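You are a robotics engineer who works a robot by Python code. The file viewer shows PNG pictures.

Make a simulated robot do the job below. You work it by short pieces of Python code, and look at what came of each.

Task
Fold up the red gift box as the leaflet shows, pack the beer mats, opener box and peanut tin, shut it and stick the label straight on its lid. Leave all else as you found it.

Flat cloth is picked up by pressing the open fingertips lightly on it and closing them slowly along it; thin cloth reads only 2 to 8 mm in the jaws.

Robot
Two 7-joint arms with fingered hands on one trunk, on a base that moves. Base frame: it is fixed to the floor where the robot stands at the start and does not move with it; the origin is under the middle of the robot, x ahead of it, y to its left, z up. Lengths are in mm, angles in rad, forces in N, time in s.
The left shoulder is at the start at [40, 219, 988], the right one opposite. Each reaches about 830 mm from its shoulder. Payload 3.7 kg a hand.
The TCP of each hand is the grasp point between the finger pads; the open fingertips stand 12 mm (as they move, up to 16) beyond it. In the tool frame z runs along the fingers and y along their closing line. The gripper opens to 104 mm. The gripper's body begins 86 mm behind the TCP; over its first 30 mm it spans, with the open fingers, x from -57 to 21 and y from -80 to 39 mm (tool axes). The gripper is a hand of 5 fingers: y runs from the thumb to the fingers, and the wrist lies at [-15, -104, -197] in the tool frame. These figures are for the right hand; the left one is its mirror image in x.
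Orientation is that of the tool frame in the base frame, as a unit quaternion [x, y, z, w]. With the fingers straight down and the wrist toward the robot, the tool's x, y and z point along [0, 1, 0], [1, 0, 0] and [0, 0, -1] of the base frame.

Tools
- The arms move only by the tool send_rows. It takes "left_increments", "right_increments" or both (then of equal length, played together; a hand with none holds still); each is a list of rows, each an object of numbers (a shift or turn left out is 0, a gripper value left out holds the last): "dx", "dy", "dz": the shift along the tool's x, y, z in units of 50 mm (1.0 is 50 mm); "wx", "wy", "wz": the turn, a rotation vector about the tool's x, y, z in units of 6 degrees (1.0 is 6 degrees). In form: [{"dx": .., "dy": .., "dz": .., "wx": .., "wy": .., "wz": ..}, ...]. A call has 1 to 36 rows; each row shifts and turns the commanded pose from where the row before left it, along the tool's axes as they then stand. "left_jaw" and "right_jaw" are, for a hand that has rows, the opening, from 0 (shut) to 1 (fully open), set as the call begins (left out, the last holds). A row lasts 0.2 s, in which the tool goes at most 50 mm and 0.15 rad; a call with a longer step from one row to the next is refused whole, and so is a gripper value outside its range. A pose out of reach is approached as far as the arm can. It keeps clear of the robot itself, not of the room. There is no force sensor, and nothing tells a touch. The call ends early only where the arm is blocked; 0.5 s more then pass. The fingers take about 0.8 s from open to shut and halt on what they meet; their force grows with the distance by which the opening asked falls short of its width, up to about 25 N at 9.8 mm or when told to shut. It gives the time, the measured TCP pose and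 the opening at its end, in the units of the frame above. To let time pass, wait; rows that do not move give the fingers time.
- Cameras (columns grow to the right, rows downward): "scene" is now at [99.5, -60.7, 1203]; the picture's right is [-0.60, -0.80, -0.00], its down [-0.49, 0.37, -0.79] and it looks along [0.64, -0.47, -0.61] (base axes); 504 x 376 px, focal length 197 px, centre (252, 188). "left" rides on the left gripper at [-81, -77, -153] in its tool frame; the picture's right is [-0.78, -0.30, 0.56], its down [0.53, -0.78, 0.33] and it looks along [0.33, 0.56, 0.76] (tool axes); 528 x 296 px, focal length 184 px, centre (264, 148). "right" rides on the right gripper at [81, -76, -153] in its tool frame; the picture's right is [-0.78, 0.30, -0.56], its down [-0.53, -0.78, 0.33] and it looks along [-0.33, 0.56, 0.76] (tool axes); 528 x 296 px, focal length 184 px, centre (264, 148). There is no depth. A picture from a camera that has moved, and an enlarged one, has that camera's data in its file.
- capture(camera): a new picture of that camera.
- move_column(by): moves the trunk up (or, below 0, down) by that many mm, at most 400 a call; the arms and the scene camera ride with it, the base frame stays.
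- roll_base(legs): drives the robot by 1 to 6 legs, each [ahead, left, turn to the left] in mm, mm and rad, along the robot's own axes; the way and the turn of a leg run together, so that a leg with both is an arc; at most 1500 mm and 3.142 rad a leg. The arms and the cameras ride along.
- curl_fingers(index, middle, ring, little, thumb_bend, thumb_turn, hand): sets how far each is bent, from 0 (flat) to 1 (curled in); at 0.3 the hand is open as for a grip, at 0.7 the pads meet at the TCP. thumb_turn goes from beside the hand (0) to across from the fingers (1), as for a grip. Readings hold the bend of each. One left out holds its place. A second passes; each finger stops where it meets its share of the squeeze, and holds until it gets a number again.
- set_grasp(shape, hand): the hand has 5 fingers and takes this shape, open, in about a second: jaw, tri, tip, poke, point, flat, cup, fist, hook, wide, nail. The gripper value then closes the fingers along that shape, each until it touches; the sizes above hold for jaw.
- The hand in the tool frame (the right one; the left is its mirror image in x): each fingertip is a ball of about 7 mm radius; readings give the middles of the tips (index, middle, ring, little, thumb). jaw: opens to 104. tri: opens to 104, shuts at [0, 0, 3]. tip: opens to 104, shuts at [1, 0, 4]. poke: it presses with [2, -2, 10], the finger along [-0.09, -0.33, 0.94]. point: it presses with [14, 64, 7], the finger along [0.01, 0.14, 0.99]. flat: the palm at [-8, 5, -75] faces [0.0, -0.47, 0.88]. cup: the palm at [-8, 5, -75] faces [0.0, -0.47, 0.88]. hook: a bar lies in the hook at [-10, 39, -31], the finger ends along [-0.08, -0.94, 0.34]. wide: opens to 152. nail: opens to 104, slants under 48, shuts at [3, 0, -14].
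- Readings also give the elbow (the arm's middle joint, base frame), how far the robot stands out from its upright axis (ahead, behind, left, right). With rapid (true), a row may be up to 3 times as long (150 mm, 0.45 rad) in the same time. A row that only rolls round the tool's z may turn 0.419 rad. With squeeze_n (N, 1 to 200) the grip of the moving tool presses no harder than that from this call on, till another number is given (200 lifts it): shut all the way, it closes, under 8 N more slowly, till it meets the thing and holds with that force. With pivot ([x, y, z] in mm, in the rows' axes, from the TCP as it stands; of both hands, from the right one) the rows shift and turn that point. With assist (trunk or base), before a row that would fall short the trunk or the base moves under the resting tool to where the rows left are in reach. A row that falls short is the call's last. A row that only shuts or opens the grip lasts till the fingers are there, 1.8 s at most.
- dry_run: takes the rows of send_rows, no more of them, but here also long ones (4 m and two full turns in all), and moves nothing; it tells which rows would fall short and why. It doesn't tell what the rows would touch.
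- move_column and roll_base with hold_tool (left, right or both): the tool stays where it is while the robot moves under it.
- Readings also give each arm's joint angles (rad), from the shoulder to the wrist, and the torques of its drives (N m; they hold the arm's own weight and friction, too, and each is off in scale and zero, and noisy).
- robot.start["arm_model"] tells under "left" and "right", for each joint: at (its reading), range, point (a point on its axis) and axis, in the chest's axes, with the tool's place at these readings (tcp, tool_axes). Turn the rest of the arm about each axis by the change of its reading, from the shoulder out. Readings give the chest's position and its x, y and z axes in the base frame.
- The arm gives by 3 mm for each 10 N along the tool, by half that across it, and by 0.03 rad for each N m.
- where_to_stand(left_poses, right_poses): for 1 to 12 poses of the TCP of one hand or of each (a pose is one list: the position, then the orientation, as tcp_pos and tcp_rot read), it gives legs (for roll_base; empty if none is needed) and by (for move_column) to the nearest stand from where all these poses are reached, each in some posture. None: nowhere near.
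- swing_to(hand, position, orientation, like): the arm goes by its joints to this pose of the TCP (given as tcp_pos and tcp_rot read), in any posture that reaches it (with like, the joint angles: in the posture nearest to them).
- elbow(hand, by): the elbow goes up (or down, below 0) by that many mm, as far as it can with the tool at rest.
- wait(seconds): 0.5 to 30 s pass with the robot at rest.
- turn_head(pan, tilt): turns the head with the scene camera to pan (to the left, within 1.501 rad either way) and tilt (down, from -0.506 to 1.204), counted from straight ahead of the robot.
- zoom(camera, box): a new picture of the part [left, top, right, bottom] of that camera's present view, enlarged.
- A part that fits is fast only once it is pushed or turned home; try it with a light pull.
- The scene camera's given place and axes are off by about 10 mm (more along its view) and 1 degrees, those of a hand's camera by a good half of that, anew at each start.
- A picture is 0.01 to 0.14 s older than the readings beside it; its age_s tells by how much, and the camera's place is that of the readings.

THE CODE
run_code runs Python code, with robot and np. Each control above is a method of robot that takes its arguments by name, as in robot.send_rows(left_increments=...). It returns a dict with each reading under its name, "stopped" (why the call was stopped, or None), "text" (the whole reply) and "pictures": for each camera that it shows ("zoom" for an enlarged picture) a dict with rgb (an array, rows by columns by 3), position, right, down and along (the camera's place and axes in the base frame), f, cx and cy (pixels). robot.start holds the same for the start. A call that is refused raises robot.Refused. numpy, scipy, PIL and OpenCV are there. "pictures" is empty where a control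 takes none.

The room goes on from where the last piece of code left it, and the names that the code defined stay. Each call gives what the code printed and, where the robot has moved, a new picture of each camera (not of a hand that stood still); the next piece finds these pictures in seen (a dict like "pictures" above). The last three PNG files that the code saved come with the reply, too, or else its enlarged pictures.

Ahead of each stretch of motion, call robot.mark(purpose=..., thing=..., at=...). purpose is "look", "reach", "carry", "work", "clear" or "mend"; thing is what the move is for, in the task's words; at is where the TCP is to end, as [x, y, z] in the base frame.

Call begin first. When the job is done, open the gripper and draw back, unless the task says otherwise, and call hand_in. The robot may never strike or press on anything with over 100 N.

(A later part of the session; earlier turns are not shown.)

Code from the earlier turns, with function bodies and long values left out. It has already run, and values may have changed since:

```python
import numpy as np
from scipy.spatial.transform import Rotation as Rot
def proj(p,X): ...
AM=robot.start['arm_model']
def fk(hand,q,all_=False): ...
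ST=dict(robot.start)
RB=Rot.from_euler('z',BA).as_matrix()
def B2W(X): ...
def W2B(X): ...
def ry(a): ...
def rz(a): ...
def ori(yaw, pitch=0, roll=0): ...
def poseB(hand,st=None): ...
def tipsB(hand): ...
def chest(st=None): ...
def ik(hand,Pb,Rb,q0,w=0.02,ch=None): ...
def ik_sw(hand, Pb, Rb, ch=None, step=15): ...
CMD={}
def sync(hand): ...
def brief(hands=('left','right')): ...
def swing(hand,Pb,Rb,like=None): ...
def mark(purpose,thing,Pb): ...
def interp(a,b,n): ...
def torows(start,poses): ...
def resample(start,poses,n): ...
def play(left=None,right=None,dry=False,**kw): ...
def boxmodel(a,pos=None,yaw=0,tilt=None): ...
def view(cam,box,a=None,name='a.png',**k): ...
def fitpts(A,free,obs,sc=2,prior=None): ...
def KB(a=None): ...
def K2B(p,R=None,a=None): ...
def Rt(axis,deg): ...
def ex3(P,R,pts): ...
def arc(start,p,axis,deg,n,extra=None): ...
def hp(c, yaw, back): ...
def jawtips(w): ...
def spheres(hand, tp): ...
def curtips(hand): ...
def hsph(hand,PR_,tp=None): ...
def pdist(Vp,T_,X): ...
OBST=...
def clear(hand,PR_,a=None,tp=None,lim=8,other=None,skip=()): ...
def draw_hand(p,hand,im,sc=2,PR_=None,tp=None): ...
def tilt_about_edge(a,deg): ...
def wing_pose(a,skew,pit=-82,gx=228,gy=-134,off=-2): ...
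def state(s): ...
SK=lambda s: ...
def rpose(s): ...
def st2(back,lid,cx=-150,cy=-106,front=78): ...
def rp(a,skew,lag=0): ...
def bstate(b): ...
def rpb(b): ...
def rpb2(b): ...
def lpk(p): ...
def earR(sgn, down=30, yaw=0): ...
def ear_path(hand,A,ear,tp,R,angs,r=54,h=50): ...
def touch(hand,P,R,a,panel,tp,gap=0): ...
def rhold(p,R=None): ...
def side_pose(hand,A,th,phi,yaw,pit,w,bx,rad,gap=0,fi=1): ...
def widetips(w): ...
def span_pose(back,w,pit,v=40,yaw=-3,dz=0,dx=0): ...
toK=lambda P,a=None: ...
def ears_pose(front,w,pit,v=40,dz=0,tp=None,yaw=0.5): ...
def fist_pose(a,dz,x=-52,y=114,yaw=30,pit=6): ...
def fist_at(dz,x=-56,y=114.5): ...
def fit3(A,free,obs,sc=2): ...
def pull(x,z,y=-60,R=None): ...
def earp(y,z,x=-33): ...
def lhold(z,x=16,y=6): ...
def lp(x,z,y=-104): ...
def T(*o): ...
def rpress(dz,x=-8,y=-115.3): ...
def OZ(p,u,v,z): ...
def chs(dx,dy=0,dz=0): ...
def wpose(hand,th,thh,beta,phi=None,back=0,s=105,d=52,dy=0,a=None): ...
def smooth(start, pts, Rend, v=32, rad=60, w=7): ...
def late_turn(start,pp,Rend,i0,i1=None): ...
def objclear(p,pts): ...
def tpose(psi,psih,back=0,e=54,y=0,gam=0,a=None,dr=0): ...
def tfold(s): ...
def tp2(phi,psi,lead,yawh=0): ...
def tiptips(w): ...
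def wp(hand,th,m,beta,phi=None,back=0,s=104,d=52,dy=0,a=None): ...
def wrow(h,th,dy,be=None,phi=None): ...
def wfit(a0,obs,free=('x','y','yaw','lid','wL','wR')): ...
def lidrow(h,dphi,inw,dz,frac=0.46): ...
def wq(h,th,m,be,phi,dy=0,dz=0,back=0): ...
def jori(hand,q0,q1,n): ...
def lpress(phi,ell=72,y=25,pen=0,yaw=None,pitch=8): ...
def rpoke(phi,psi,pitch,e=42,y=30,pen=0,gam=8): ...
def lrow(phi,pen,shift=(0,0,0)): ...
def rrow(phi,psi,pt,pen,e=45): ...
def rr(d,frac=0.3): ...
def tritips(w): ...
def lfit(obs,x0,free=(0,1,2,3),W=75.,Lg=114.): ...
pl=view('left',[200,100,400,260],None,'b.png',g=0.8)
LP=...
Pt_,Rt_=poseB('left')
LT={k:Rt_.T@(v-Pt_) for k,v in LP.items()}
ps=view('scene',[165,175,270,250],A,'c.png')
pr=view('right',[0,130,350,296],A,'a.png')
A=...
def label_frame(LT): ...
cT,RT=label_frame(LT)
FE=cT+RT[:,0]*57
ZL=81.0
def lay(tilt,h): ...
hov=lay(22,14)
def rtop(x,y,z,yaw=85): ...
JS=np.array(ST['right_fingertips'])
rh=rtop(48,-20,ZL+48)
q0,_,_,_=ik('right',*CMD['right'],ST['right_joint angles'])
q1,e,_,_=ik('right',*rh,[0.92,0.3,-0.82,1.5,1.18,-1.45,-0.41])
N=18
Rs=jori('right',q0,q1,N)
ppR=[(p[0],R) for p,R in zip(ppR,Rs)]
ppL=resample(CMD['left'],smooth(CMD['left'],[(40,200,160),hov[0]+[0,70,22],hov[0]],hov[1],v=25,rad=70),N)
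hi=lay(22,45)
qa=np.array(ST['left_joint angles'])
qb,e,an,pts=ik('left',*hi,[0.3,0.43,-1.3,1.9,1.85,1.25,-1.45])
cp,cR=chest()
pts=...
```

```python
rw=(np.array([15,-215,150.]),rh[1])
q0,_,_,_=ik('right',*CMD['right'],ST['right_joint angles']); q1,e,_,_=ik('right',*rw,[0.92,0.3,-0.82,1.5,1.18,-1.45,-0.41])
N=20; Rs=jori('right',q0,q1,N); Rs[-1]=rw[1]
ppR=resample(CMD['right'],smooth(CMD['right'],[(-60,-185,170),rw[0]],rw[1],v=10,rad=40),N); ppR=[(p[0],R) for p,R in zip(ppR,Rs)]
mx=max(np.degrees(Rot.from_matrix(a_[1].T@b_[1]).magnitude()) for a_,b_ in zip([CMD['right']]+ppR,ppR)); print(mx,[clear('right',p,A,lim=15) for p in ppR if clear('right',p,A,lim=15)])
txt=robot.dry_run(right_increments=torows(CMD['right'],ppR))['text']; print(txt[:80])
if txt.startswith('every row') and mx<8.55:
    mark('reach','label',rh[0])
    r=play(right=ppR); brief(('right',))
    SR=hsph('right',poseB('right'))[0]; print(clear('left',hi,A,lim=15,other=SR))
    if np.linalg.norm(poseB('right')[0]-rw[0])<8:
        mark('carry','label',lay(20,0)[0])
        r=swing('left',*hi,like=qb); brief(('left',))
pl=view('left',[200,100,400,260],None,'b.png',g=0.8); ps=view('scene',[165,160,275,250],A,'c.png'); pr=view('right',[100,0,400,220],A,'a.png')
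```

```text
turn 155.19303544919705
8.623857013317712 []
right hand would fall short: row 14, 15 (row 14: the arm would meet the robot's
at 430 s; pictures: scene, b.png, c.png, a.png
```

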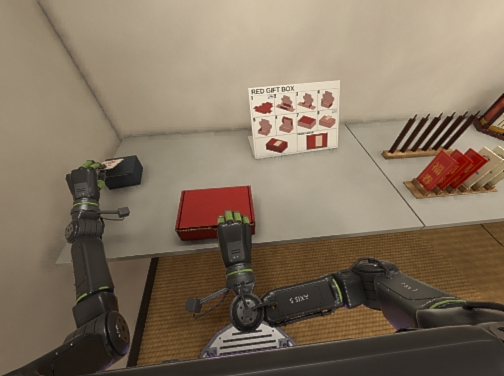

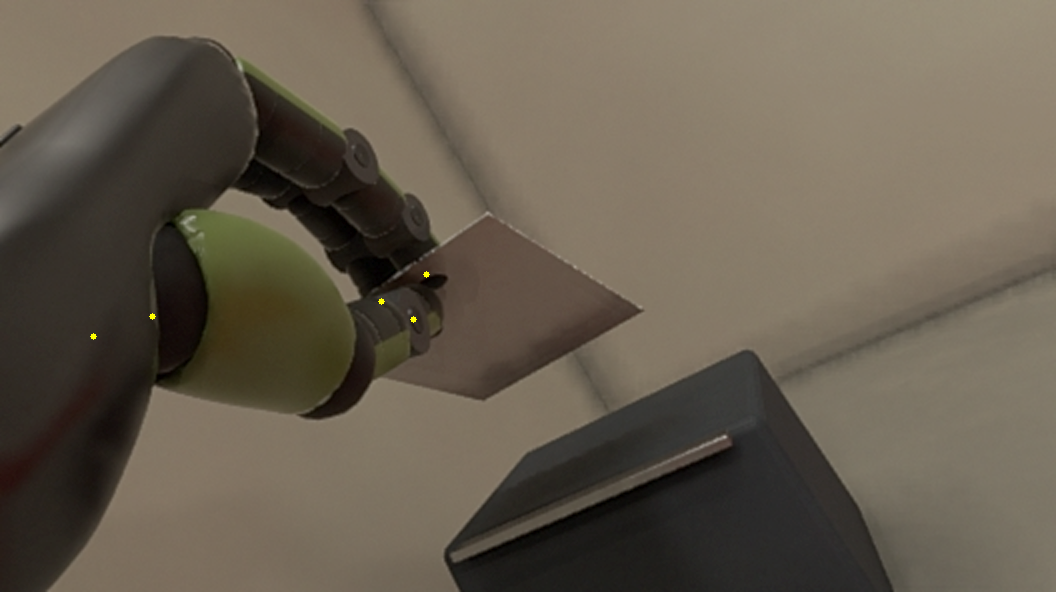

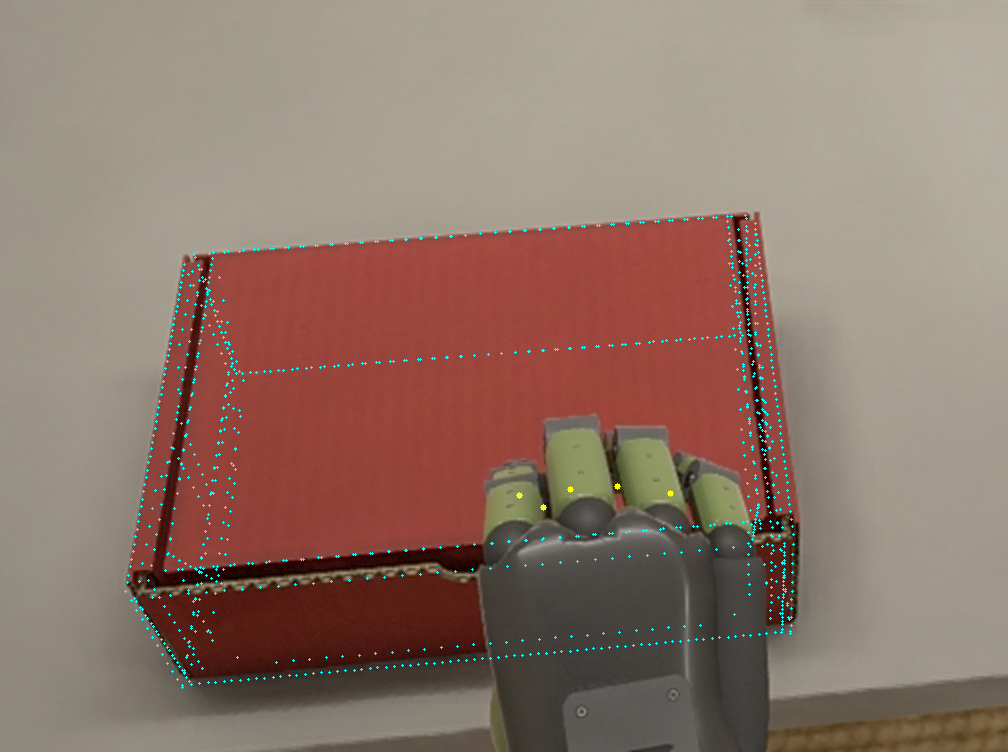

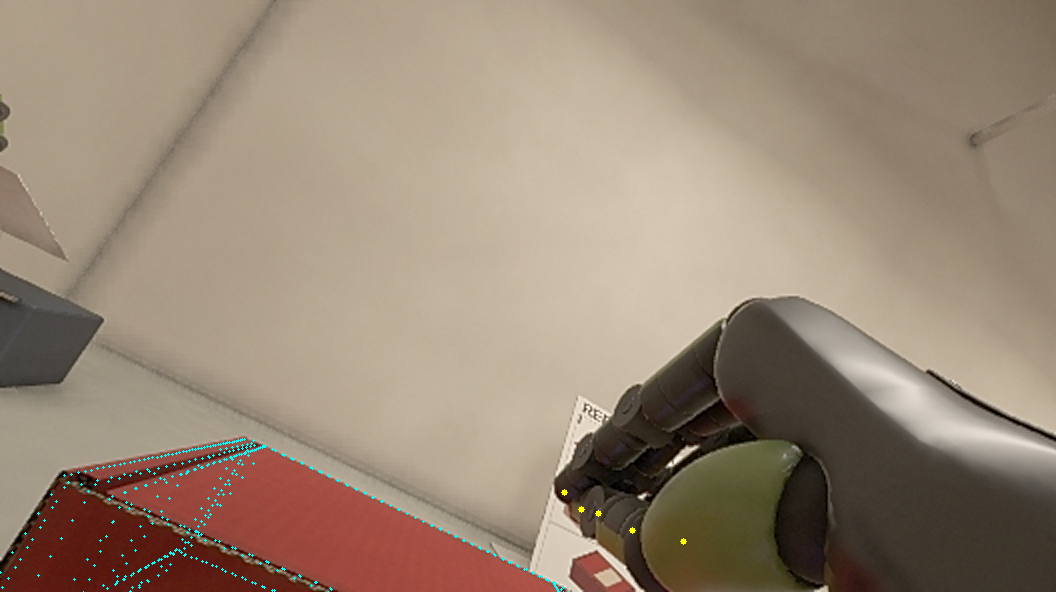

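```python
brief(['left','right'])
print(A)
```

```text
left tcp [122.5 293.4 152.1] dev [-2.3  1.2  1.6] 0.2deg elbow [-356.9  136.4  122.2] w 0.3 bend [0.71, 0.71, 1.0, 1.0, 0.71, 1.0]
   q [0.3, 0.17, 0.46, 1.3, 2.22, -0.38, -2.15] tq [10.21, 5.85, 1.53, 7.01, 0.33, -0.71, 0.19]
   tips [[128.5, 286.5, 155.6], [125.0, 302.0, 155.7], [56.2, 308.2, 170.0], [48.9, 319.0, 172.1], [122.3, 293.4, 146.2]]
right tcp [-120.1 -112.3  149.4] dev [ 0.8  1.  -1. ] 0.6deg elbow [-317.5 -449.6  140.5] w 0.0 bend [0.7, 0.71, 0.71, 0.71, 0.74, 1.0]
   q [0.53, 0.32, -1.64, 2.01, -1.23, -1.56, 1.56] tq [7.37, -2.47, 3.55, 4.6, -0.93, 0.13, 0.04]
   tips [[-115.7, -107.4, 151.7], [-114.5, -123.7, 150.6], [-115.4, -139.2, 151.1], [-123.6, -155.9, 156.6], [-119.6, -114.9, 149.4]]
{'x': -19.3, 'y': -81.1, 'z': 3.5, 'yaw': -0.9, 'tilt': 0, 'roll': 0, 'back': 86, 'lid': 95.8, 'front': 86.8, 'wR': 90, 'wL': 90, 'beR': 90, 'feR': 90, 'beL': 90, 'feL': 90, 'sL': 90, 'tL': 90, 'iL': 90, 'sR': 90, 'tR': 85, 'iR': 95, 'tuck': 86}
at 430 s; pictures: none, as the robot has not moved
```

```python
print(rw[0], np.round(rw[1],2))
print(K2B((0,0,0),a=A),K2B((61,-20,0),a=A),K2B((-53,-20,0),a=A))
for k,(Vp,T_) in boxmodel(A).items():
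    if k in('lid','front','back','sL','sR','base'): print(k,np.round(Vp.min(0)),np.round(Vp.max(0)))
print(OBST)
p=robot.capture(camera='scene')['pictures']['scene']
from PIL import Image
Image.fromarray(p['rgb']).resize((1008,752),Image.LANCZOS).save('s.png')
p=view('scene',[165,160,275,250],A,'a.png')
```

```text
[  15. -215.  150.] [[-1.   0.1  0. ]
 [ 0.1  1.   0. ]
 [ 0.   0.  -1. ]]
[-19.3 -81.1   0. ] [  41.4 -102.1    0. ] [ -72.6 -100.3    0. ]
base [ -97. -202.    5.] [59. 40.  5.]
front [-101. -196.    5.] [-93.  37.  81.]
back [  55. -199.    5.] [64. 34. 82.]
lid [ -89. -191.   77.] [64. 28. 82.]
sL [-94.  38.   5.] [60. 40. 81.]
sR [ -98. -202.    5.] [  56. -200.   81.]
{'table': ((-125, -1500, -25), (600, 420, 0)), 'wall': ((-2000, 450, -800), (600, 600, 2000)), 'leaflet': ((290, -680, 0), (480, -240, 300)), 'disp': ((180, 250, 0), (292, 378, 75))}
at 430 s; pictures: s.png, a.png
```

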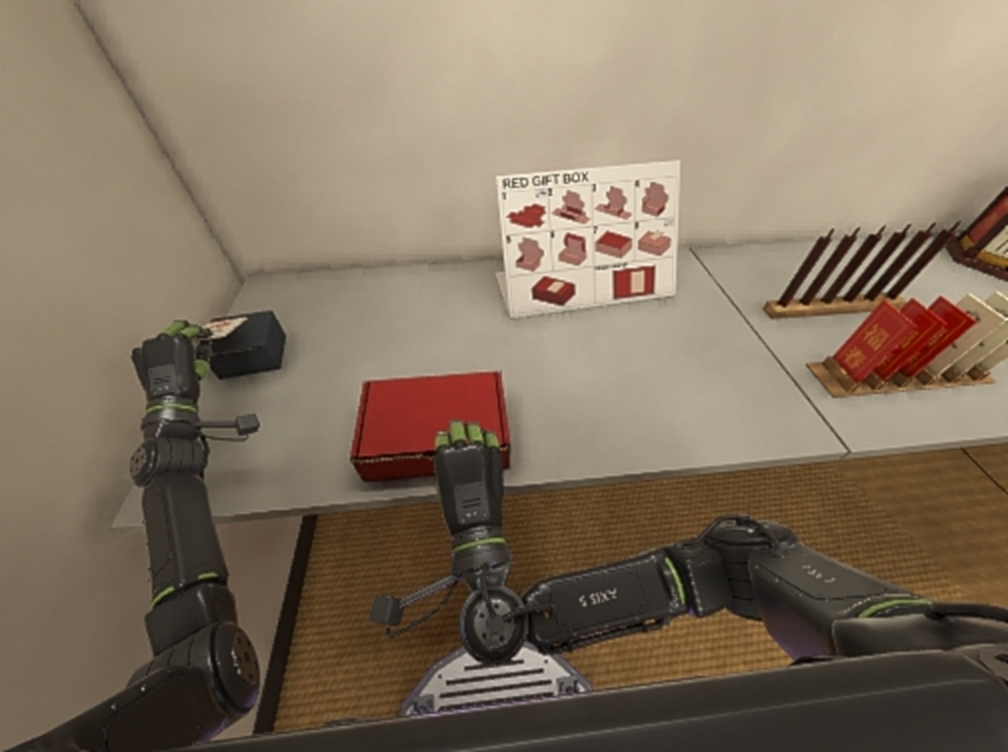

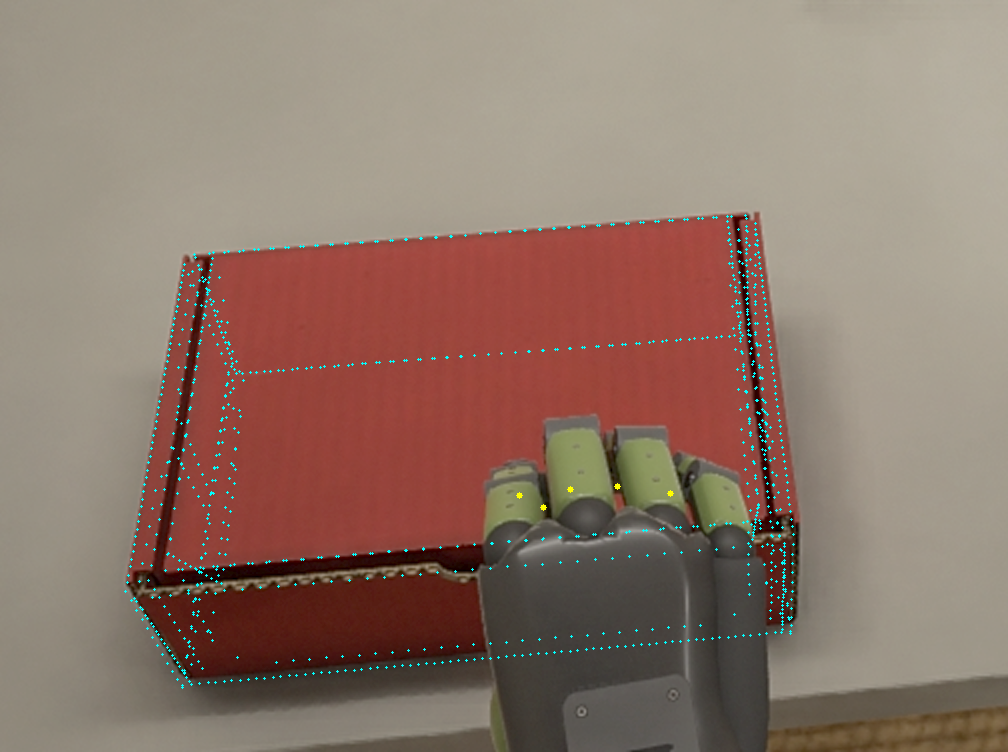

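```python
z=robot.zoom(camera='scene',box=[245,78,345,160])['pictures']['zoom']; Image.fromarray(z['rgb']).resize((z['rgb'].shape[1]*2,z['rgb'].shape[0]*2),Image.LANCZOS).save('a.png')
z=robot.zoom(camera='scene',box=[290,125,345,156])['pictures']['zoom']; Image.fromarray(z['rgb']).resize((z['rgb'].shape[1]*2,z['rgb'].shape[0]*2),Image.LANCZOS).save('b.png')
z=robot.capture(camera='left')['pictures']['left']; Image.fromarray(z['rgb']).resize((1056,592),Image.LANCZOS).save('c.png')
```

```text
at 430 s; pictures: a.png, b.png, c.png
```

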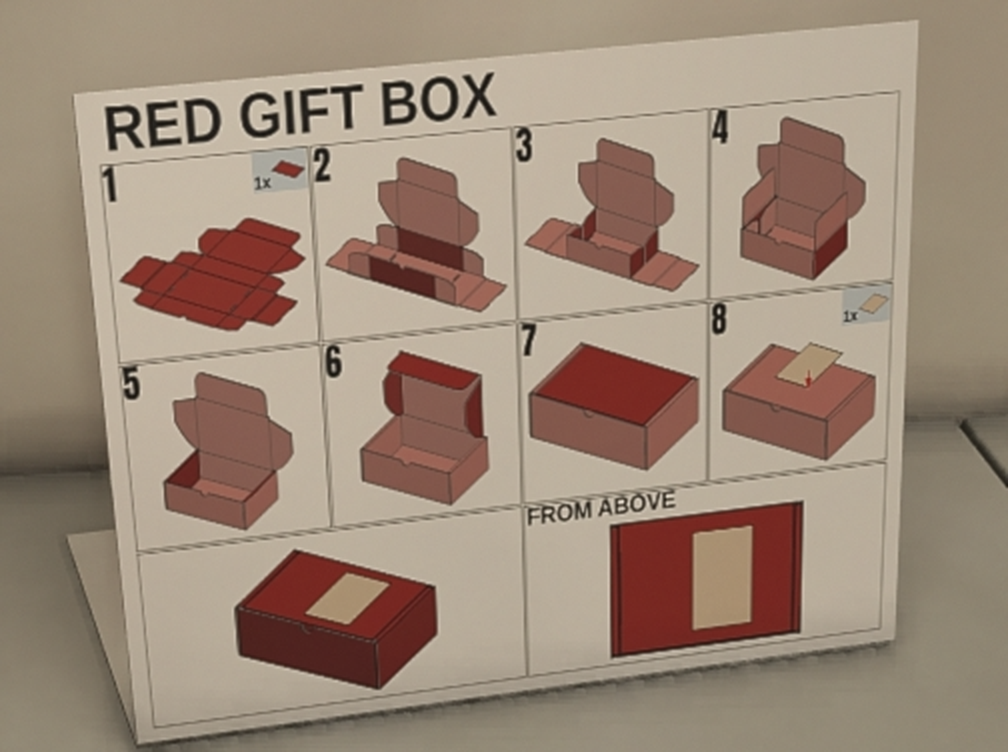

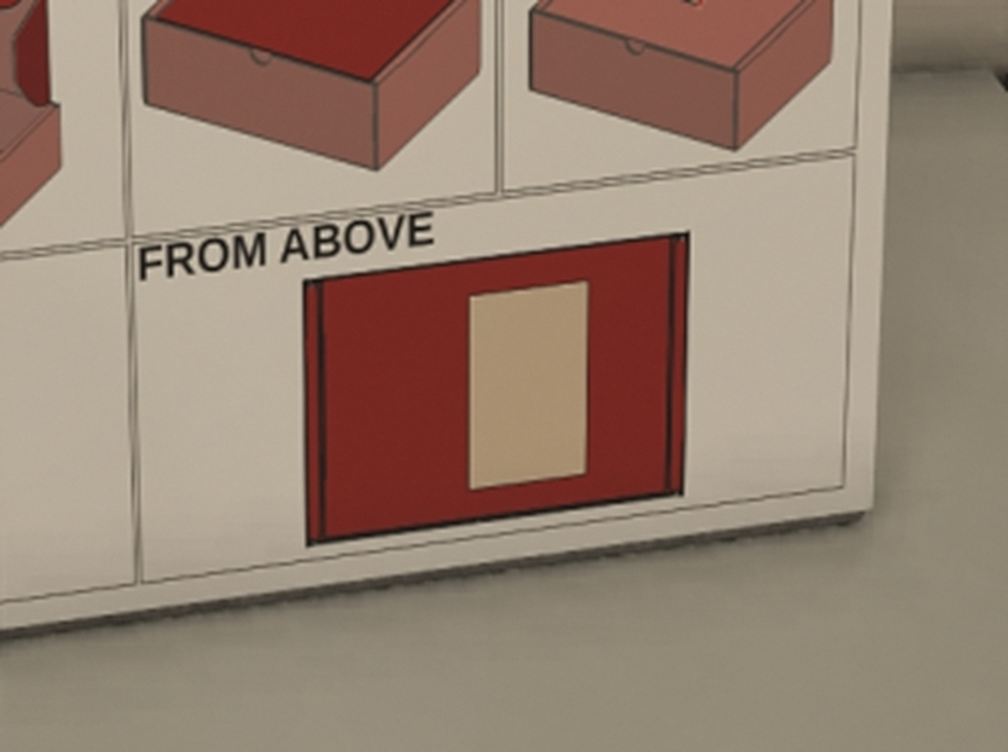

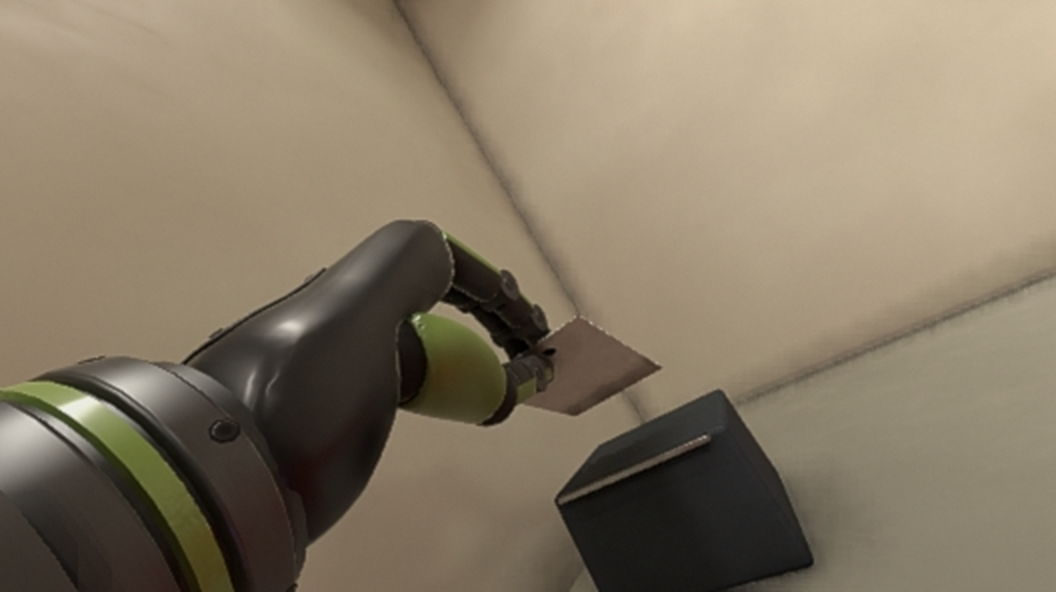

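```python
sync('right'); 
q0=np.array(ST['right_joints']) if 'right_joints' in ST else None
print([k for k in ST.keys()])
```

```text
['stopped', 'text', 'time', 'left_tcp_pos', 'left_tcp_rot', 'left_width', 'left_shape', 'left_bend', 'left_fingertips', 'left_joint angles', 'left_joint torques', 'left_elbow', 'right_tcp_pos', 'right_tcp_rot', 'right_width', 'right_shape', 'right_bend', 'right_fingertips', 'right_joint angles', 'right_joint torques', 'right_elbow', 'trunk travel left (down, up)', 'robot x, y, heading', 'stands out', 'chest position', 'chest axes', 'head pan, tilt', 'pictures', 'arm_model', "left joints allow a turn about the tool's z of", "right joints allow a turn about the tool's z of", 'right hand out of reach, approached as far as the arm can', 'stopped in row 12 (left hand)', 'stopped in row 3 (left hand)']
at 430 s; pictures: none, as the robot has not moved
```

```python
q0=np.array(ST['right_joint angles'])
rh=rtop(48,-20,ZL+48)
for name,rw_,via in [('a',((15,-215,150),ori(85)),[(-50,-160,172)]),('b',((25,-205,150),ori(85)),[(-40,-150,172)]),('c',((25,-205,150),ori(85)),[])]:
    q1,e,a,_=ik('right',np.array(rw_[0],float),rw_[1],[0.92,0.3,-0.82,1.5,1.18,-1.45,-0.41])
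    pp=smooth(CMD['right'],via+[rw_[0]],rw_[1],v=12,w=30)
    N=23
    pp=resample(CMD['right'],pp,N)
    Rs=jori('right',q0,q1,N); Rs[-1]=rw_[1]
    pp=[(p,R) for (p,_),R in zip(pp,Rs)]
    print(name,q1.round(2),round(e,1),round(a,1), max(np.degrees(Rot.from_matrix(a_[1].T@b_[1]).magnitude()) for a_,b_ in zip([CMD['right']]+pp,pp)))
    print([clear('right',x,A,lim=15) for x in pp[::2]])
    play(right=pp,dry=True)
    globals()['pp_'+name]=pp
```

```text
turn 155.6874517625054
a [ 1.   0.4 -0.7  1.4  1.3 -1.5 -0.8] 0.0 0.0 7.924633739262849
[{}, {}, {}, {}, {}, {}, {}, {}, {}, {}, {}, {}]
every row is in reach
right fingertips at the last pose, as now bent (base frame): [[541.0, -402.0, 925.0], [555.0, -410.0, 926.0], [570.0, -415.0, 929.0], [585.0, -421.0, 941.0], [546.0, -409.0, 929.0]]
turn 156.51555847537963
b [ 1.   0.3 -0.7  1.3  1.3 -1.5 -0.8] 0.0 0.0 7.965170872011308
[{}, {}, {}, {}, {}, {}, {}, {}, {}, {}, {}, {}]
every row is in reach
right fingertips at the last pose, as now bent (base frame): [[554.0, -396.0, 925.0], [568.0, -404.0, 926.0], [583.0, -409.0, 929.0], [598.0, -415.0, 941.0], [559.0, -403.0, 929.0]]
turn 156.51555847537963
c [ 1.   0.3 -0.7  1.3  1.3 -1.5 -0.8] 0.0 0.0 7.965170872011308
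[{}, {}, {}, {}, {}, {}, {}, {}, {}, {}, {}, {}]
every row is in reach
right fingertips at the last pose, as now bent (base frame): [[554.0, -396.0, 925.0], [568.0, -404.0, 926.0], [583.0, -409.0, 929.0], [598.0, -415.0, 941.0], [558.0, -403.0, 929.0]]
at 430 s; pictures: scene
```

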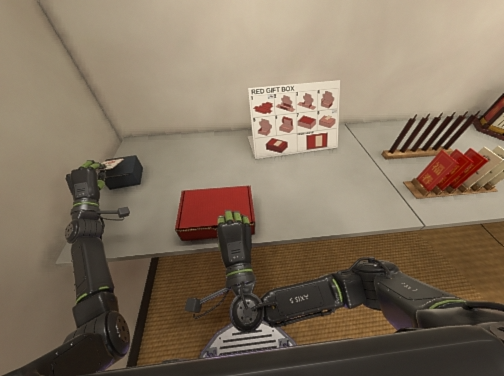

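```python
rw=(np.array((20.,-213,150)),ori(85))
q1,e,a,_=ik('right',rw[0],rw[1],[0.92,0.3,-0.82,1.5,1.18,-1.45,-0.41])
pp=resample(CMD['right'],smooth(CMD['right'],[rw[0]],rw[1],v=12,w=30),22)
Rs=jori('right',q0,q1,22); Rs[-1]=rw[1]; pp=[(p,R) for (p,_),R in zip(pp,Rs)]
print(max(np.degrees(Rot.from_matrix(a_[1].T@b_[1]).magnitude()) for a_,b_ in zip([CMD['right']]+pp,pp)))
t=robot.dry_run(right_increments=torows(CMD['right'],pp))['text']; print(t[:200])
cl=[clear('right',x,A,lim=25) for x in pp]; print(cl)
if t.startswith('every row') and not any(cl):
    mark('reach','label (to press it on the lid)',rw[0])
    r=play(right=pp); brief(['right'])
```

```text
turn 156.4111550464359
7.964510844076239
every row is in reach
right fingertips at the last pose, as now bent (base frame): [[546.0, -402.0, 925.0], [561.0, -410.0, 926.0], [576.0, -415.0, 929.0], [591.0, -421.0, 941.0], [551.0, -409.0, 929.
[{}, {}, {}, {}, {}, {}, {}, {}, {}, {}, {}, {}, {}, {}, {}, {}, {}, {}, {}, {}, {}, {}]
right tcp [  23.3 -213.5  149.1] dev [ 3.3 -0.5 -0.9] 0.1deg elbow [-215.1 -451.7  249.5] w 0.0 bend [0.7, 0.71, 0.71, 0.71, 0.74, 1.0]
   q [0.96, 0.32, -0.66, 1.34, 1.28, -1.54, -0.82] tq [14.34, 0.07, 4.56, 3.81, 0.6, 0.52, -0.02]
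   tips [[19.1, -209.0, 145.7], [35.3, -210.9, 146.2], [50.6, -212.2, 149.2], [65.9, -212.4, 161.1], [25.9, -213.5, 149.0]]
at 435 s; pictures: scene, right
```

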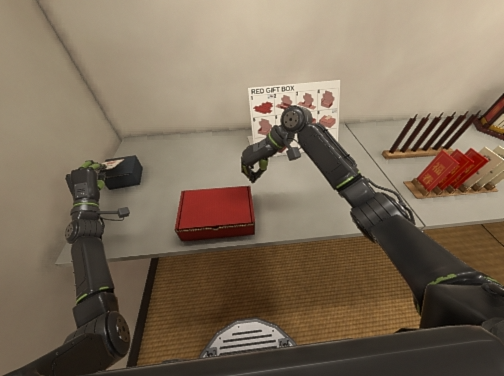

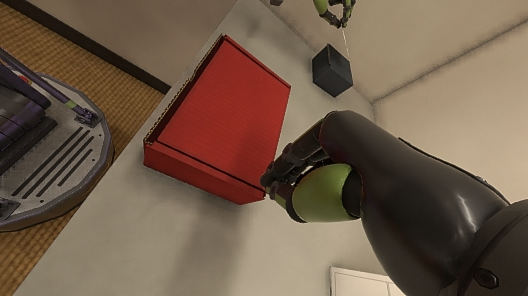

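```python
ps=view('scene',[165,165,265,245],A,'a.png')
pr=view('right',[110,20,330,215],A,'b.png')
hi=lay(22,45); print(hi[0].round(1))
qa=np.array(ST['left_joint angles'])
qb,e,a,pts=ik('left',hi[0],hi[1],[0.35,0.44,-1.28,1.94,1.72,1.31,-1.56]); print(qb.round(2),e,a,pts.round(0))
cp,cR=chest()
SR,_=hsph('right',poseB('right'))
for s in np.linspace(0,1,13):
    p_,o_=fk('left',qa*(1-s)+qb*s)[:2]; P_=W2B(cp+cR@p_); R_=RB.T@cR@o_
    L_=np.array([P_+R_@v for v in LT.values()])
    dl=(np.linalg.norm(L_[:,None]-SR[None,:,:3],axis=-1)-SR[None,:,3]).min()
    print(round(s,2),P_.round(0),'lab',L_.min(0).round(0),L_.max(0).round(0),round(dl),clear('left',(P_,R_),A,lim=20,other=SR))
```

```text
[ -54.3 -100.2  162.9]
[ 0.3  0.4 -1.3  1.9  1.7  1.3 -1.6] 0.00017639319129050338 0.00011580831346775746 [[-467.    8.  412.]
 [-467.   76.  412.]
 [-437.  117.  331.]
 [-360.  193.  136.]
 [-327.  105.  121.]
 [-275.  -87.  129.]
 [-223.  -87.  146.]]
0.0 [123. 294. 153.] lab [109. 255. 114.] [223. 342. 160.] 434 {}
0.08 [142. 256. 162.] lab [129. 217. 118.] [239. 303. 168.] 399 {}
0.17 [155. 216. 169.] lab [142. 177. 121.] [249. 263. 178.] 363 {}
0.25 [160. 175. 175.] lab [148. 136. 124.] [254. 223. 185.] 326 {}
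0.33 [160. 134. 180.] lab [148.  95. 127.] [252. 183. 191.] 286 {}
0.42 [152.  93. 183.] lab [141.  54. 130.] [245. 143. 195.] 246 {}
0.5 [139.  54. 185.] lab [127.  15. 133.] [231. 103. 197.] 204 {}
0.58 [118.  17. 185.] lab [107. -22. 134.] [212.  66. 197.] 162 {}
0.67 [ 93. -17. 183.] lab [ 81. -56. 135.] [187.  30. 195.] 122 {}
0.75 [ 61. -47. 180.] lab [ 50. -85. 134.] [157.  -1. 191.] 89 {}
0.83 [ 26. -71. 175.] lab [  15. -109.  132.] [121. -28. 185.] 63 {}
0.92 [-13. -89. 169.] lab [ -23. -127.  130.] [ 82. -49. 177.] 59 {}
1.0 [ -54. -100.  163.] lab [ -65. -140.  126.] [ 42. -63. 169.] 50 {}
at 435 s; pictures: a.png, b.png
```

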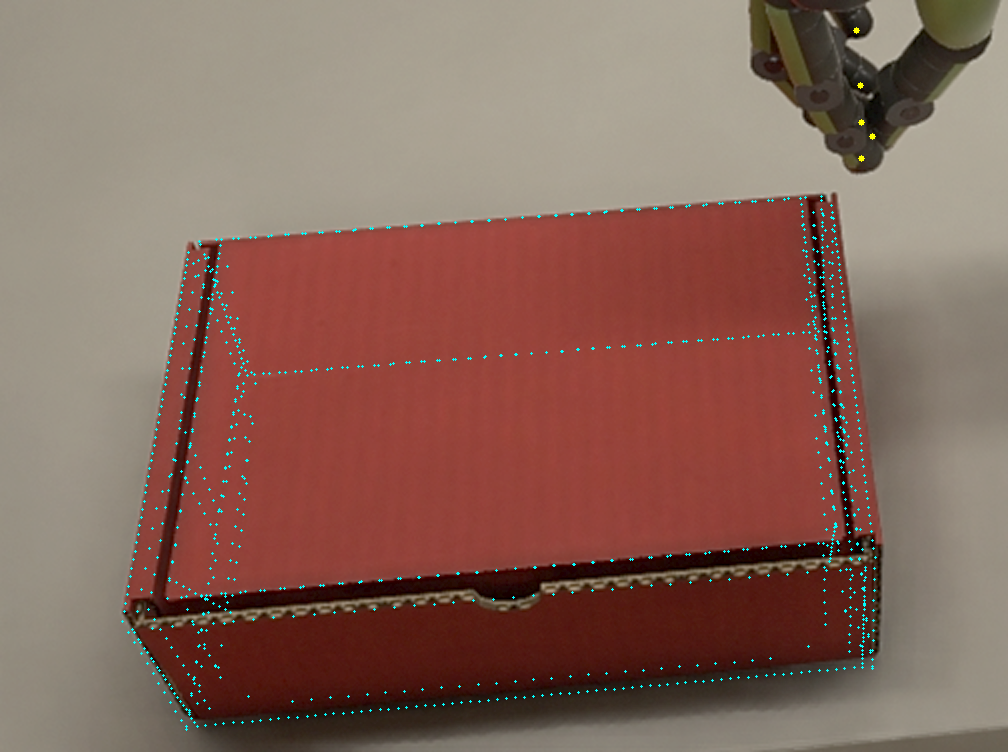

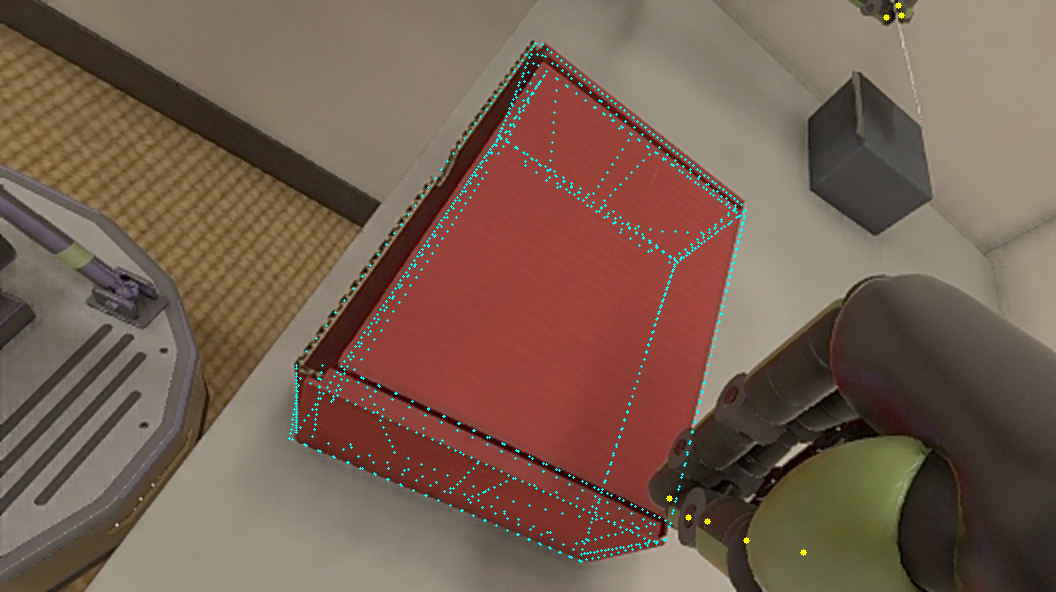

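```python
mark('carry','label',lay(21,0)[0])
r=swing('left',hi[0],hi[1],like=qb); print(r['stopped']); brief(['left','right'])
def labdraw(p,name,P_R=None,a=A):
    import cv2
    P_,R_=P_R or poseB('left')
    im=np.array(Image.open(name).convert('RGB'))
    for k,v in LT.items():
        u=proj(p,B2W(P_+R_@v))[0]*2; cv2.circle(im,(int(u[0]),int(u[1])),3,(0,255,0),-1); print(k,u.round(0),end=' ')
    for dx in(-57,57):
        for dy in(-37.5,37.5):
            X=K2B((4+dx,-20+dy,0),a=A); X[2]=ZL-3*(57-dx)/150; u=proj(p,B2W(X))[0]*2; cv2.circle(im,(int(u[0]),int(u[1])),3,(0,0,255),-1)
    print(); Image.fromarray(im).save(name)
ps=view('scene',[165,150,275,245],None,'a.png'); labdraw(ps,'a.png')
pr=view('right',[110,10,330,215],None,'b.png'); labdraw(pr,'b.png')
```

```text
Traceback (most recent call last):
  File "code275", line 2, in <module>
    r=swing('left',hi[0],hi[1],like=qb); print(r['stopped']); brief(['left','right'])
  File "code19", line 13, in swing
    r=upd(robot.swing_to(**k)); CMD[hand]=(np.array(Pb,float),np.array(Rb)); return r
          ~~~~~~~~~~~~~~^^^^^
Refused: it found no way there; nothing moved
at 435 s; pictures: scene
```

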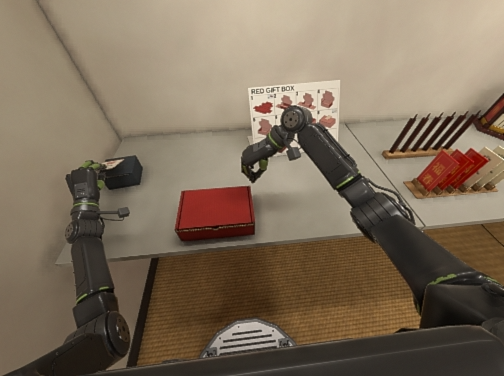

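```python
def jpath(hand,qa,qb,n):
    cp,cR=chest(); out=[]
    for s in np.arange(1,n+1)/n:
        p_,o_=fk(hand,qa*(1-s)+qb*s)[:2]; out.append((W2B(cp+cR@p_),RB.T@cR@o_))
    return out
sync('left')
pj=jpath('left',qa,qb,16); pj[-1]=hi
print(robot.dry_run(left_increments=torows(CMD['left'],pj))['text'][:900])
print(robot.where_to_stand(left_poses=[list(map(float,B2W(x[0])))+list(map(float,Rot.from_matrix(RB@x[1]).as_quat())) for x in (hi,lay(21,0))])['text'][:600])
print(np.array(AM['left']['range']).round(2).tolist())
print(ST['stands out'],ST['trunk travel left (down, up)'],ST['robot x, y, heading'])
```

```text
every row is in reach
left fingertips at the last pose, as now bent (base frame): [[517.0, -284.0, 947.0], [523.0, -266.0, 948.0], [464.0, -230.0, 962.0], [462.0, -217.0, 963.0], [516.0, -273.0, 938.0]]
legs: []
by: 0.0
[[-1.15, 2.97], [-0.4, 2.57], [-2.57, 2.57], [0.03, 2.51], [-2.86, 2.86], [-2.01, 2.01], [-3.0, 3.0]]
[648.0, 324.0, 491.0, 384.0] [-426.0, 45.0] [68.6, -166.4, -0.349]
at 435 s; pictures: scene
```

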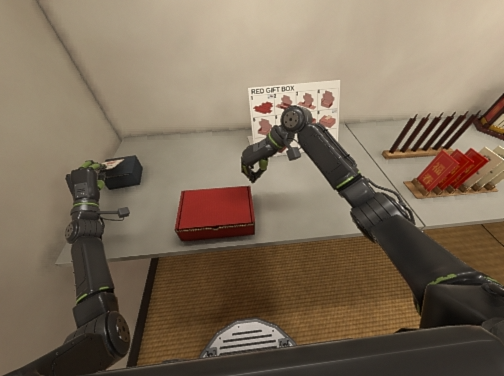

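```python
l0=lay(21,0); hov=lay(22,16)
wd=(l0[0]+np.array((-45,0,14)),l0[1])
for bl in (1.0,0.7,0.45):
    n=18
    pj=jpath('left',qa,qb,n); pj[-1]=hi
    st=interp(CMD['left'],hi,n)
    pb=[(a_[0]*bl+b_[0]*(1-bl),b_[1]@Rot.from_rotvec(Rot.from_matrix(b_[1].T@a_[1]).as_rotvec()*bl).as_matrix()) for a_,b_ in zip(pj,st)]
    full=pb+interp(hi,hov,2)+interp(hov,l0,2)+interp(l0,wd,3)
    print(bl,robot.dry_run(left_increments=torows(CMD['left'],full))['text'][:500])
    globals()['pb%d'%int(bl*100)]=pb
print([np.round(x[0]).tolist() for x in pb70])
```

```text
1.0 every row is in reach
left fingertips at the last pose, as now bent (base frame): [[474.0, -268.0, 915.0], [480.0, -251.0, 916.0], [421.0, -215.0, 928.0], [419.0, -202.0, 930.0], [473.0, -258.0, 905.0]]
0.7 every row is in reach
left fingertips at the last pose, as now bent (base frame): [[474.0, -268.0, 915.0], [480.0, -251.0, 915.0], [421.0, -215.0, 928.0], [419.0, -202.0, 930.0], [473.0, -258.0, 905.0]]
0.45 every row is in reach
left fingertips at the last pose, as now bent (base frame): [[474.0, -269.0, 915.0], [480.0, -252.0, 915.0], [421.0, -215.0, 928.0], [419.0, -202.0, 930.0], [473.0, -259.0, 905.0]]
[[130.0, 269.0, 157.0], [134.0, 244.0, 161.0], [136.0, 219.0, 164.0], [137.0, 194.0, 167.0], [135.0, 168.0, 170.0], [131.0, 142.0, 172.0], [125.0, 117.0, 174.0], [117.0, 91.0, 175.0], [107.0, 66.0, 176.0], [96.0, 42.0, 177.0], [82.0, 19.0, 176.0], [66.0, -3.0, 176.0], [49.0, -23.0, 174.0], [31.0, -43.0, 173.0], [11.0, -60.0, 171.0], [-10.0, -75.0, 168.0], [-32.0, -89.0, 166.0], [-54.0, -100.0, 163.0]]
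at 435 s; pictures: scene
```

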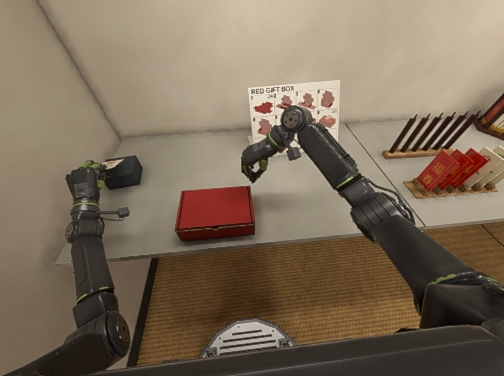

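```python
hov=lay(22,20)
full=pb70[:-1]+[(pb70[-1][0]+np.array((3,2,-10)),pb70[-1][1]),hov]
cl=[clear('left',x,A,lim=14,other=SR) for x in full]; print(cl)
t=robot.dry_run(left_increments=torows(CMD['left'],full))['text']; print(t[:60])
if t.startswith('every row') and not any(cl[:-1]):
    mark('carry','label',l0[0])
    r=play(left=full); print(r['stopped']); brief(['left','right'])
    def labdraw(p,name,P_R=None):
        import cv2
        P_,R_=P_R or poseB('left')
        im=np.array(Image.open(name).convert('RGB'))
        for k,v in LT.items():
            u=proj(p,B2W(P_+R_@v))[0]*2; cv2.circle(im,(int(u[0]),int(u[1])),3,(0,255,0),-1); print(k,u.round(0),end=' ')
        for dx in(-57,57):
            for dy in(-37.5,37.5):
                X=K2B((4+dx,-20+dy,0),a=A); X[2]=ZL-3*(57-dx)/150; u=proj(p,B2W(X))[0]*2; cv2.circle(im,(int(u[0]),int(u[1])),3,(0,0,255),-1)
        print(); Image.fromarray(im).save(name)
    ps=view('scene',[165,155,275,245],None,'a.png'); labdraw(ps,'a.png')
    pr=view('right',[110,10,330,215],None,'b.png'); labdraw(pr,'b.png')
```

```text
[{}, {}, {}, {}, {}, {}, {}, {}, {}, {}, {}, {}, {}, {}, {}, {}, {}, {}, {}]
every row is in reach
left fingertips at the last pose, as n
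None
left tcp [-55.2 -98.2 138.4] dev [-1.   2.   0.5] 0.1deg elbow [-471.6  132.1   99. ] w 1.7 bend [0.71, 0.71, 1.0, 1.0, 0.69, 1.0]
   q [-0.06, 0.23, -0.81, 1.88, 1.35, 0.85, -1.45] tq [4.18, -1.23, 2.21, 6.72, -1.14, 0.31, 0.25]
   tips [[-51.0, -106.3, 141.8], [-50.8, -89.1, 141.4], [-118.4, -74.3, 156.0], [-124.6, -62.4, 158.1], [-55.4, -98.0, 132.5]]
right tcp [  21.3 -214.   149. ] dev [ 1.3 -1.  -1. ] 0.1deg elbow [-214.5 -456.9  247. ] w 0.0 bend [0.7, 0.71, 0.71, 0.71, 0.74, 1.0]
   q [0.96, 0.32, -0.66, 1.34, 1.28, -1.54, -0.83] tq [14.73, 0.53, 4.55, 3.95, 0.6, 0.45, 0.01]
   tips [[17.2, -209.5, 145.6], [33.4, -211.5, 146.1], [48.7, -212.7, 149.1], [64.0, -213.0, 161.0], [24.0, -214.1, 148.9]]
FL [414. 287.] FR [599. 274.] NL [380. 437.] NR [599. 420.] 
FL [706. 294.] FR [678. 400.] NL [583. 114.] NR [518. 222.]
at 440 s; pictures: scene, left, a.png, b.png
```

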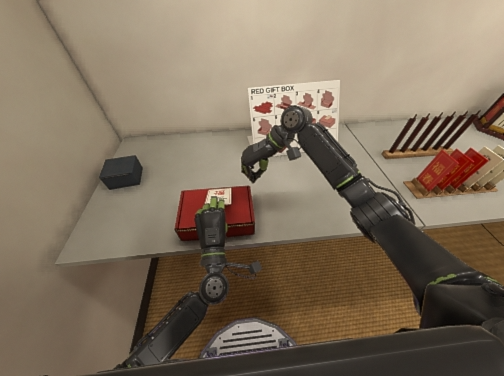

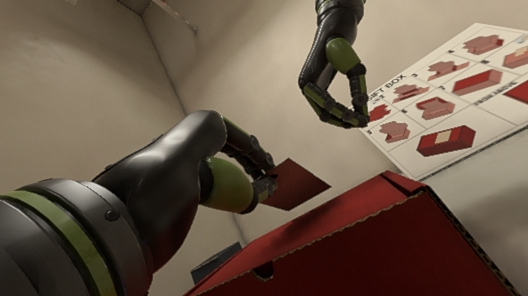

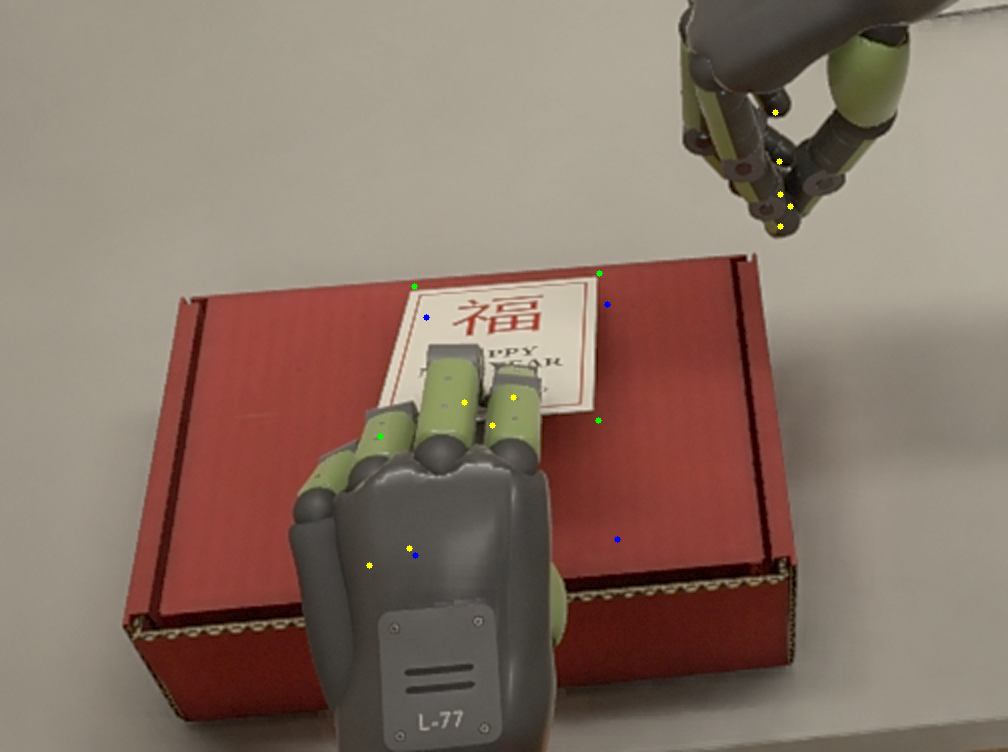

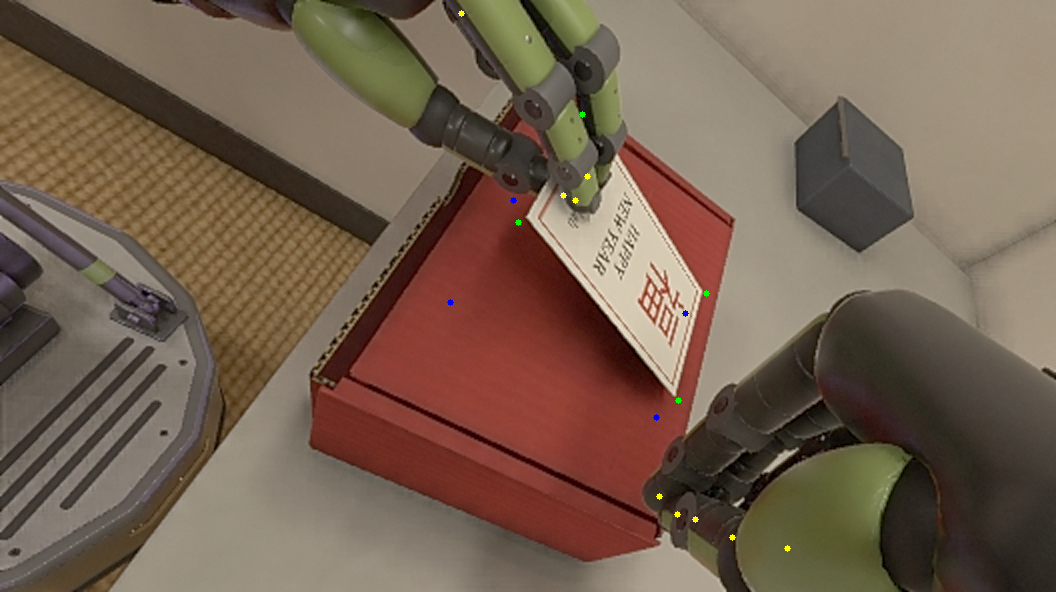

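```python
pl=view('left',[240,130,440,242],None,'c.png'); labdraw(pl,'c.png')
obs=[(ps,'FL',411,292),(ps,'FR',597,278),(ps,'NR',593,411),(pr,'FL',703,293),(pr,'FR',676,396),(pr,'NR',527,217)]
for Lg in (114,111,108):
    x,P_=lfit(obs,[-10,-100,122,-0.9,22,0],free=(0,1,2,3,4,5),Lg=Lg)
```

```text
FL [257. 406.] FR [487. 275.] NL [-30. 338.] NR [265. 133.] 
label [-12.2, -97.8, 123.7, -0.9, 24.6, -0.4] res [0.1, 0.5, 0.1, 0.2, 0.9, 0.4]
label [-12.3, -97.8, 123.7, -1.6, 23.8, -1.0] res [0.5, 0.2, 0.4, 0.7, 0.3, 0.5]
label [-12.4, -97.9, 123.7, -2.3, 22.9, -1.7] res [1.0, 0.7, 0.9, 1.2, 0.7, 1.3]
at 440 s; pictures: c.png
```

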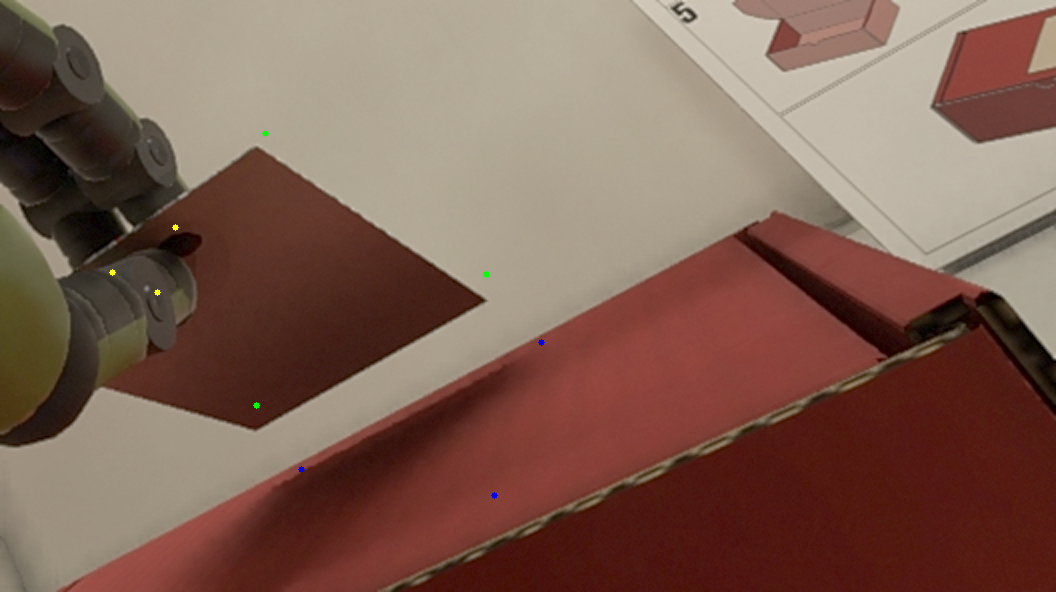

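```python
obs2=obs+[(pl,'FL',256,430),(pl,'FR',486,300),(pl,'NR',256,147)]
x,P_=lfit(obs2,[-10,-100,122,-0.9,22,0],free=(0,1,2,3,4,5))
print({k:v.round(1).tolist() for k,v in P_.items()})
x1,P1_=lfit(obs,[-10,-100,122,-0.9,22,0],free=(0,1,2,3,4,5))
print({k:v.round(1).tolist() for k,v in P1_.items()})
print('lid FR(back right)',T((ps,732,259),(pr,655,530)))
print('lid near right',T((ps,765,559),(pr,351,372)))
print('sL back outer',T((ps,182,299),(pr,734,220)))
print('front right top',T((ps,795,572),(pr,311,375)))
for nm,(u,v) in dict(BL=(206,298),BR=(732,259),NL=(160,612),NR=(765,559)).items(): print(nm,OZ(ps,u,v,81 if nm[0]=='B' else 78))
print(tipsB('left').round(1))
```

```text
label [-10.9, -96.3, 120.8, -0.9, 24.5, -0.3] res [1.4, 2.1, 1.6, 0.8, 1.3, 1.3, 1.4, 1.3, 1.1]
{'FL': [41.4, -59.6, 97.0], 'FR': [40.4, -134.6, 97.3], 'NL': [-62.3, -57.9, 144.3], 'NR': [-63.3, -132.9, 144.7]}
label [-12.2, -97.8, 123.7, -0.9, 24.6, -0.4] res [0.1, 0.5, 0.1, 0.2, 0.9, 0.4]
{'FL': [40.1, -61.1, 99.7], 'FR': [39.1, -136.1, 100.2], 'NL': [-63.5, -59.4, 147.2], 'NR': [-64.5, -134.4, 147.7]}
lid FR(back right) (array([  57.8, -194.8,   81.1]), [2.0, 2.0])
lid near right (array([ -90.8, -190.9,   83.8]), [0.4, 0.4])
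sL back outer (array([59.4, 36.2, 84.8]), [0.7, 0.7])
front right top (array([-100.4, -200.6,   88.9]), [0.6, 0.6])
BL [63.1 27.9 81. ]
BR [  60.3 -193.9   81. ]
NL [-84.9  28.8  78. ]
NR [ -87.5 -191.6   78. ]
[[ -51.  -106.3  141.8]
 [ -50.8  -89.1  141.4]
 [-118.4  -74.3  156. ]
 [-124.6  -62.4  158.1]
 [ -55.4  -98.   132.5]]
at 440 s; pictures: none, as the robot has not moved
```

```python
for z in (79,81,83): print(z,OZ(pl,737,236,z),OZ(pl,62,588,z),OZ(pl,885,357,z-3))
Pn,Rn=poseB('left')
LT={k:Rn.T@(v-Pn) for k,v in P_.items()}; print({k:v.round(1).tolist() for k,v in LT.items()})
cT,RT=label_frame(LT); FE=(LT['FL']+LT['FR'])/2
A['yaw']=-0.75
for t in (24.5,23,22,21):
    l=lay(t,0); print(t,l[0].round(1),clear('left',l,A,lim=16))
l0=lay(22.5,0); print('now',CMD['left'][0].round(1),'->',l0[0].round(1))
rh=rtop(51,-20,ZL+16); print(rh[0].round(1))
print(clear('right',rh,A,lim=16,other=hsph('left',l0)[0]))
```

```text
79 [  62.2 -191.9   79. ] [82.7 56.9 79. ] [ -82.9 -190.1   76. ]
81 [  44.6 -191.1   81. ] [63.9 42.7 81. ] [ -90.9 -189.5   78. ]
83 [  27.1 -190.3   83. ] [45.1 28.5 83. ] [ -99.  -188.9   80. ]
{'FL': [36.2, -8.5, 105.6], 'FR': [-38.7, -6.8, 103.0], 'NL': [40.5, 2.4, -7.7], 'NR': [-34.5, 4.1, -10.4]}
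24.5 [ -54.7 -103.2  122.2] {}
23 [ -55.8 -103.2  119.6] {'front:thumb': 13}
22 [ -56.4 -103.2  117.9] {'front:thumb': 11, 'lid:thumb': 16, 'tuck:thumb': 16}
21 [ -57.1 -103.2  116.2] {'front:thumb': 9, 'lid:thumb': 14, 'tuck:thumb': 14}
now [ -54.3 -100.2  137.9] -> [ -56.1 -103.2  118.8]
[  35.6 -106.2  107.4]
{'lid:index_tip': 15, 'lid:middle_tip': 15}
at 440 s; pictures: none, as the robot has not moved
```

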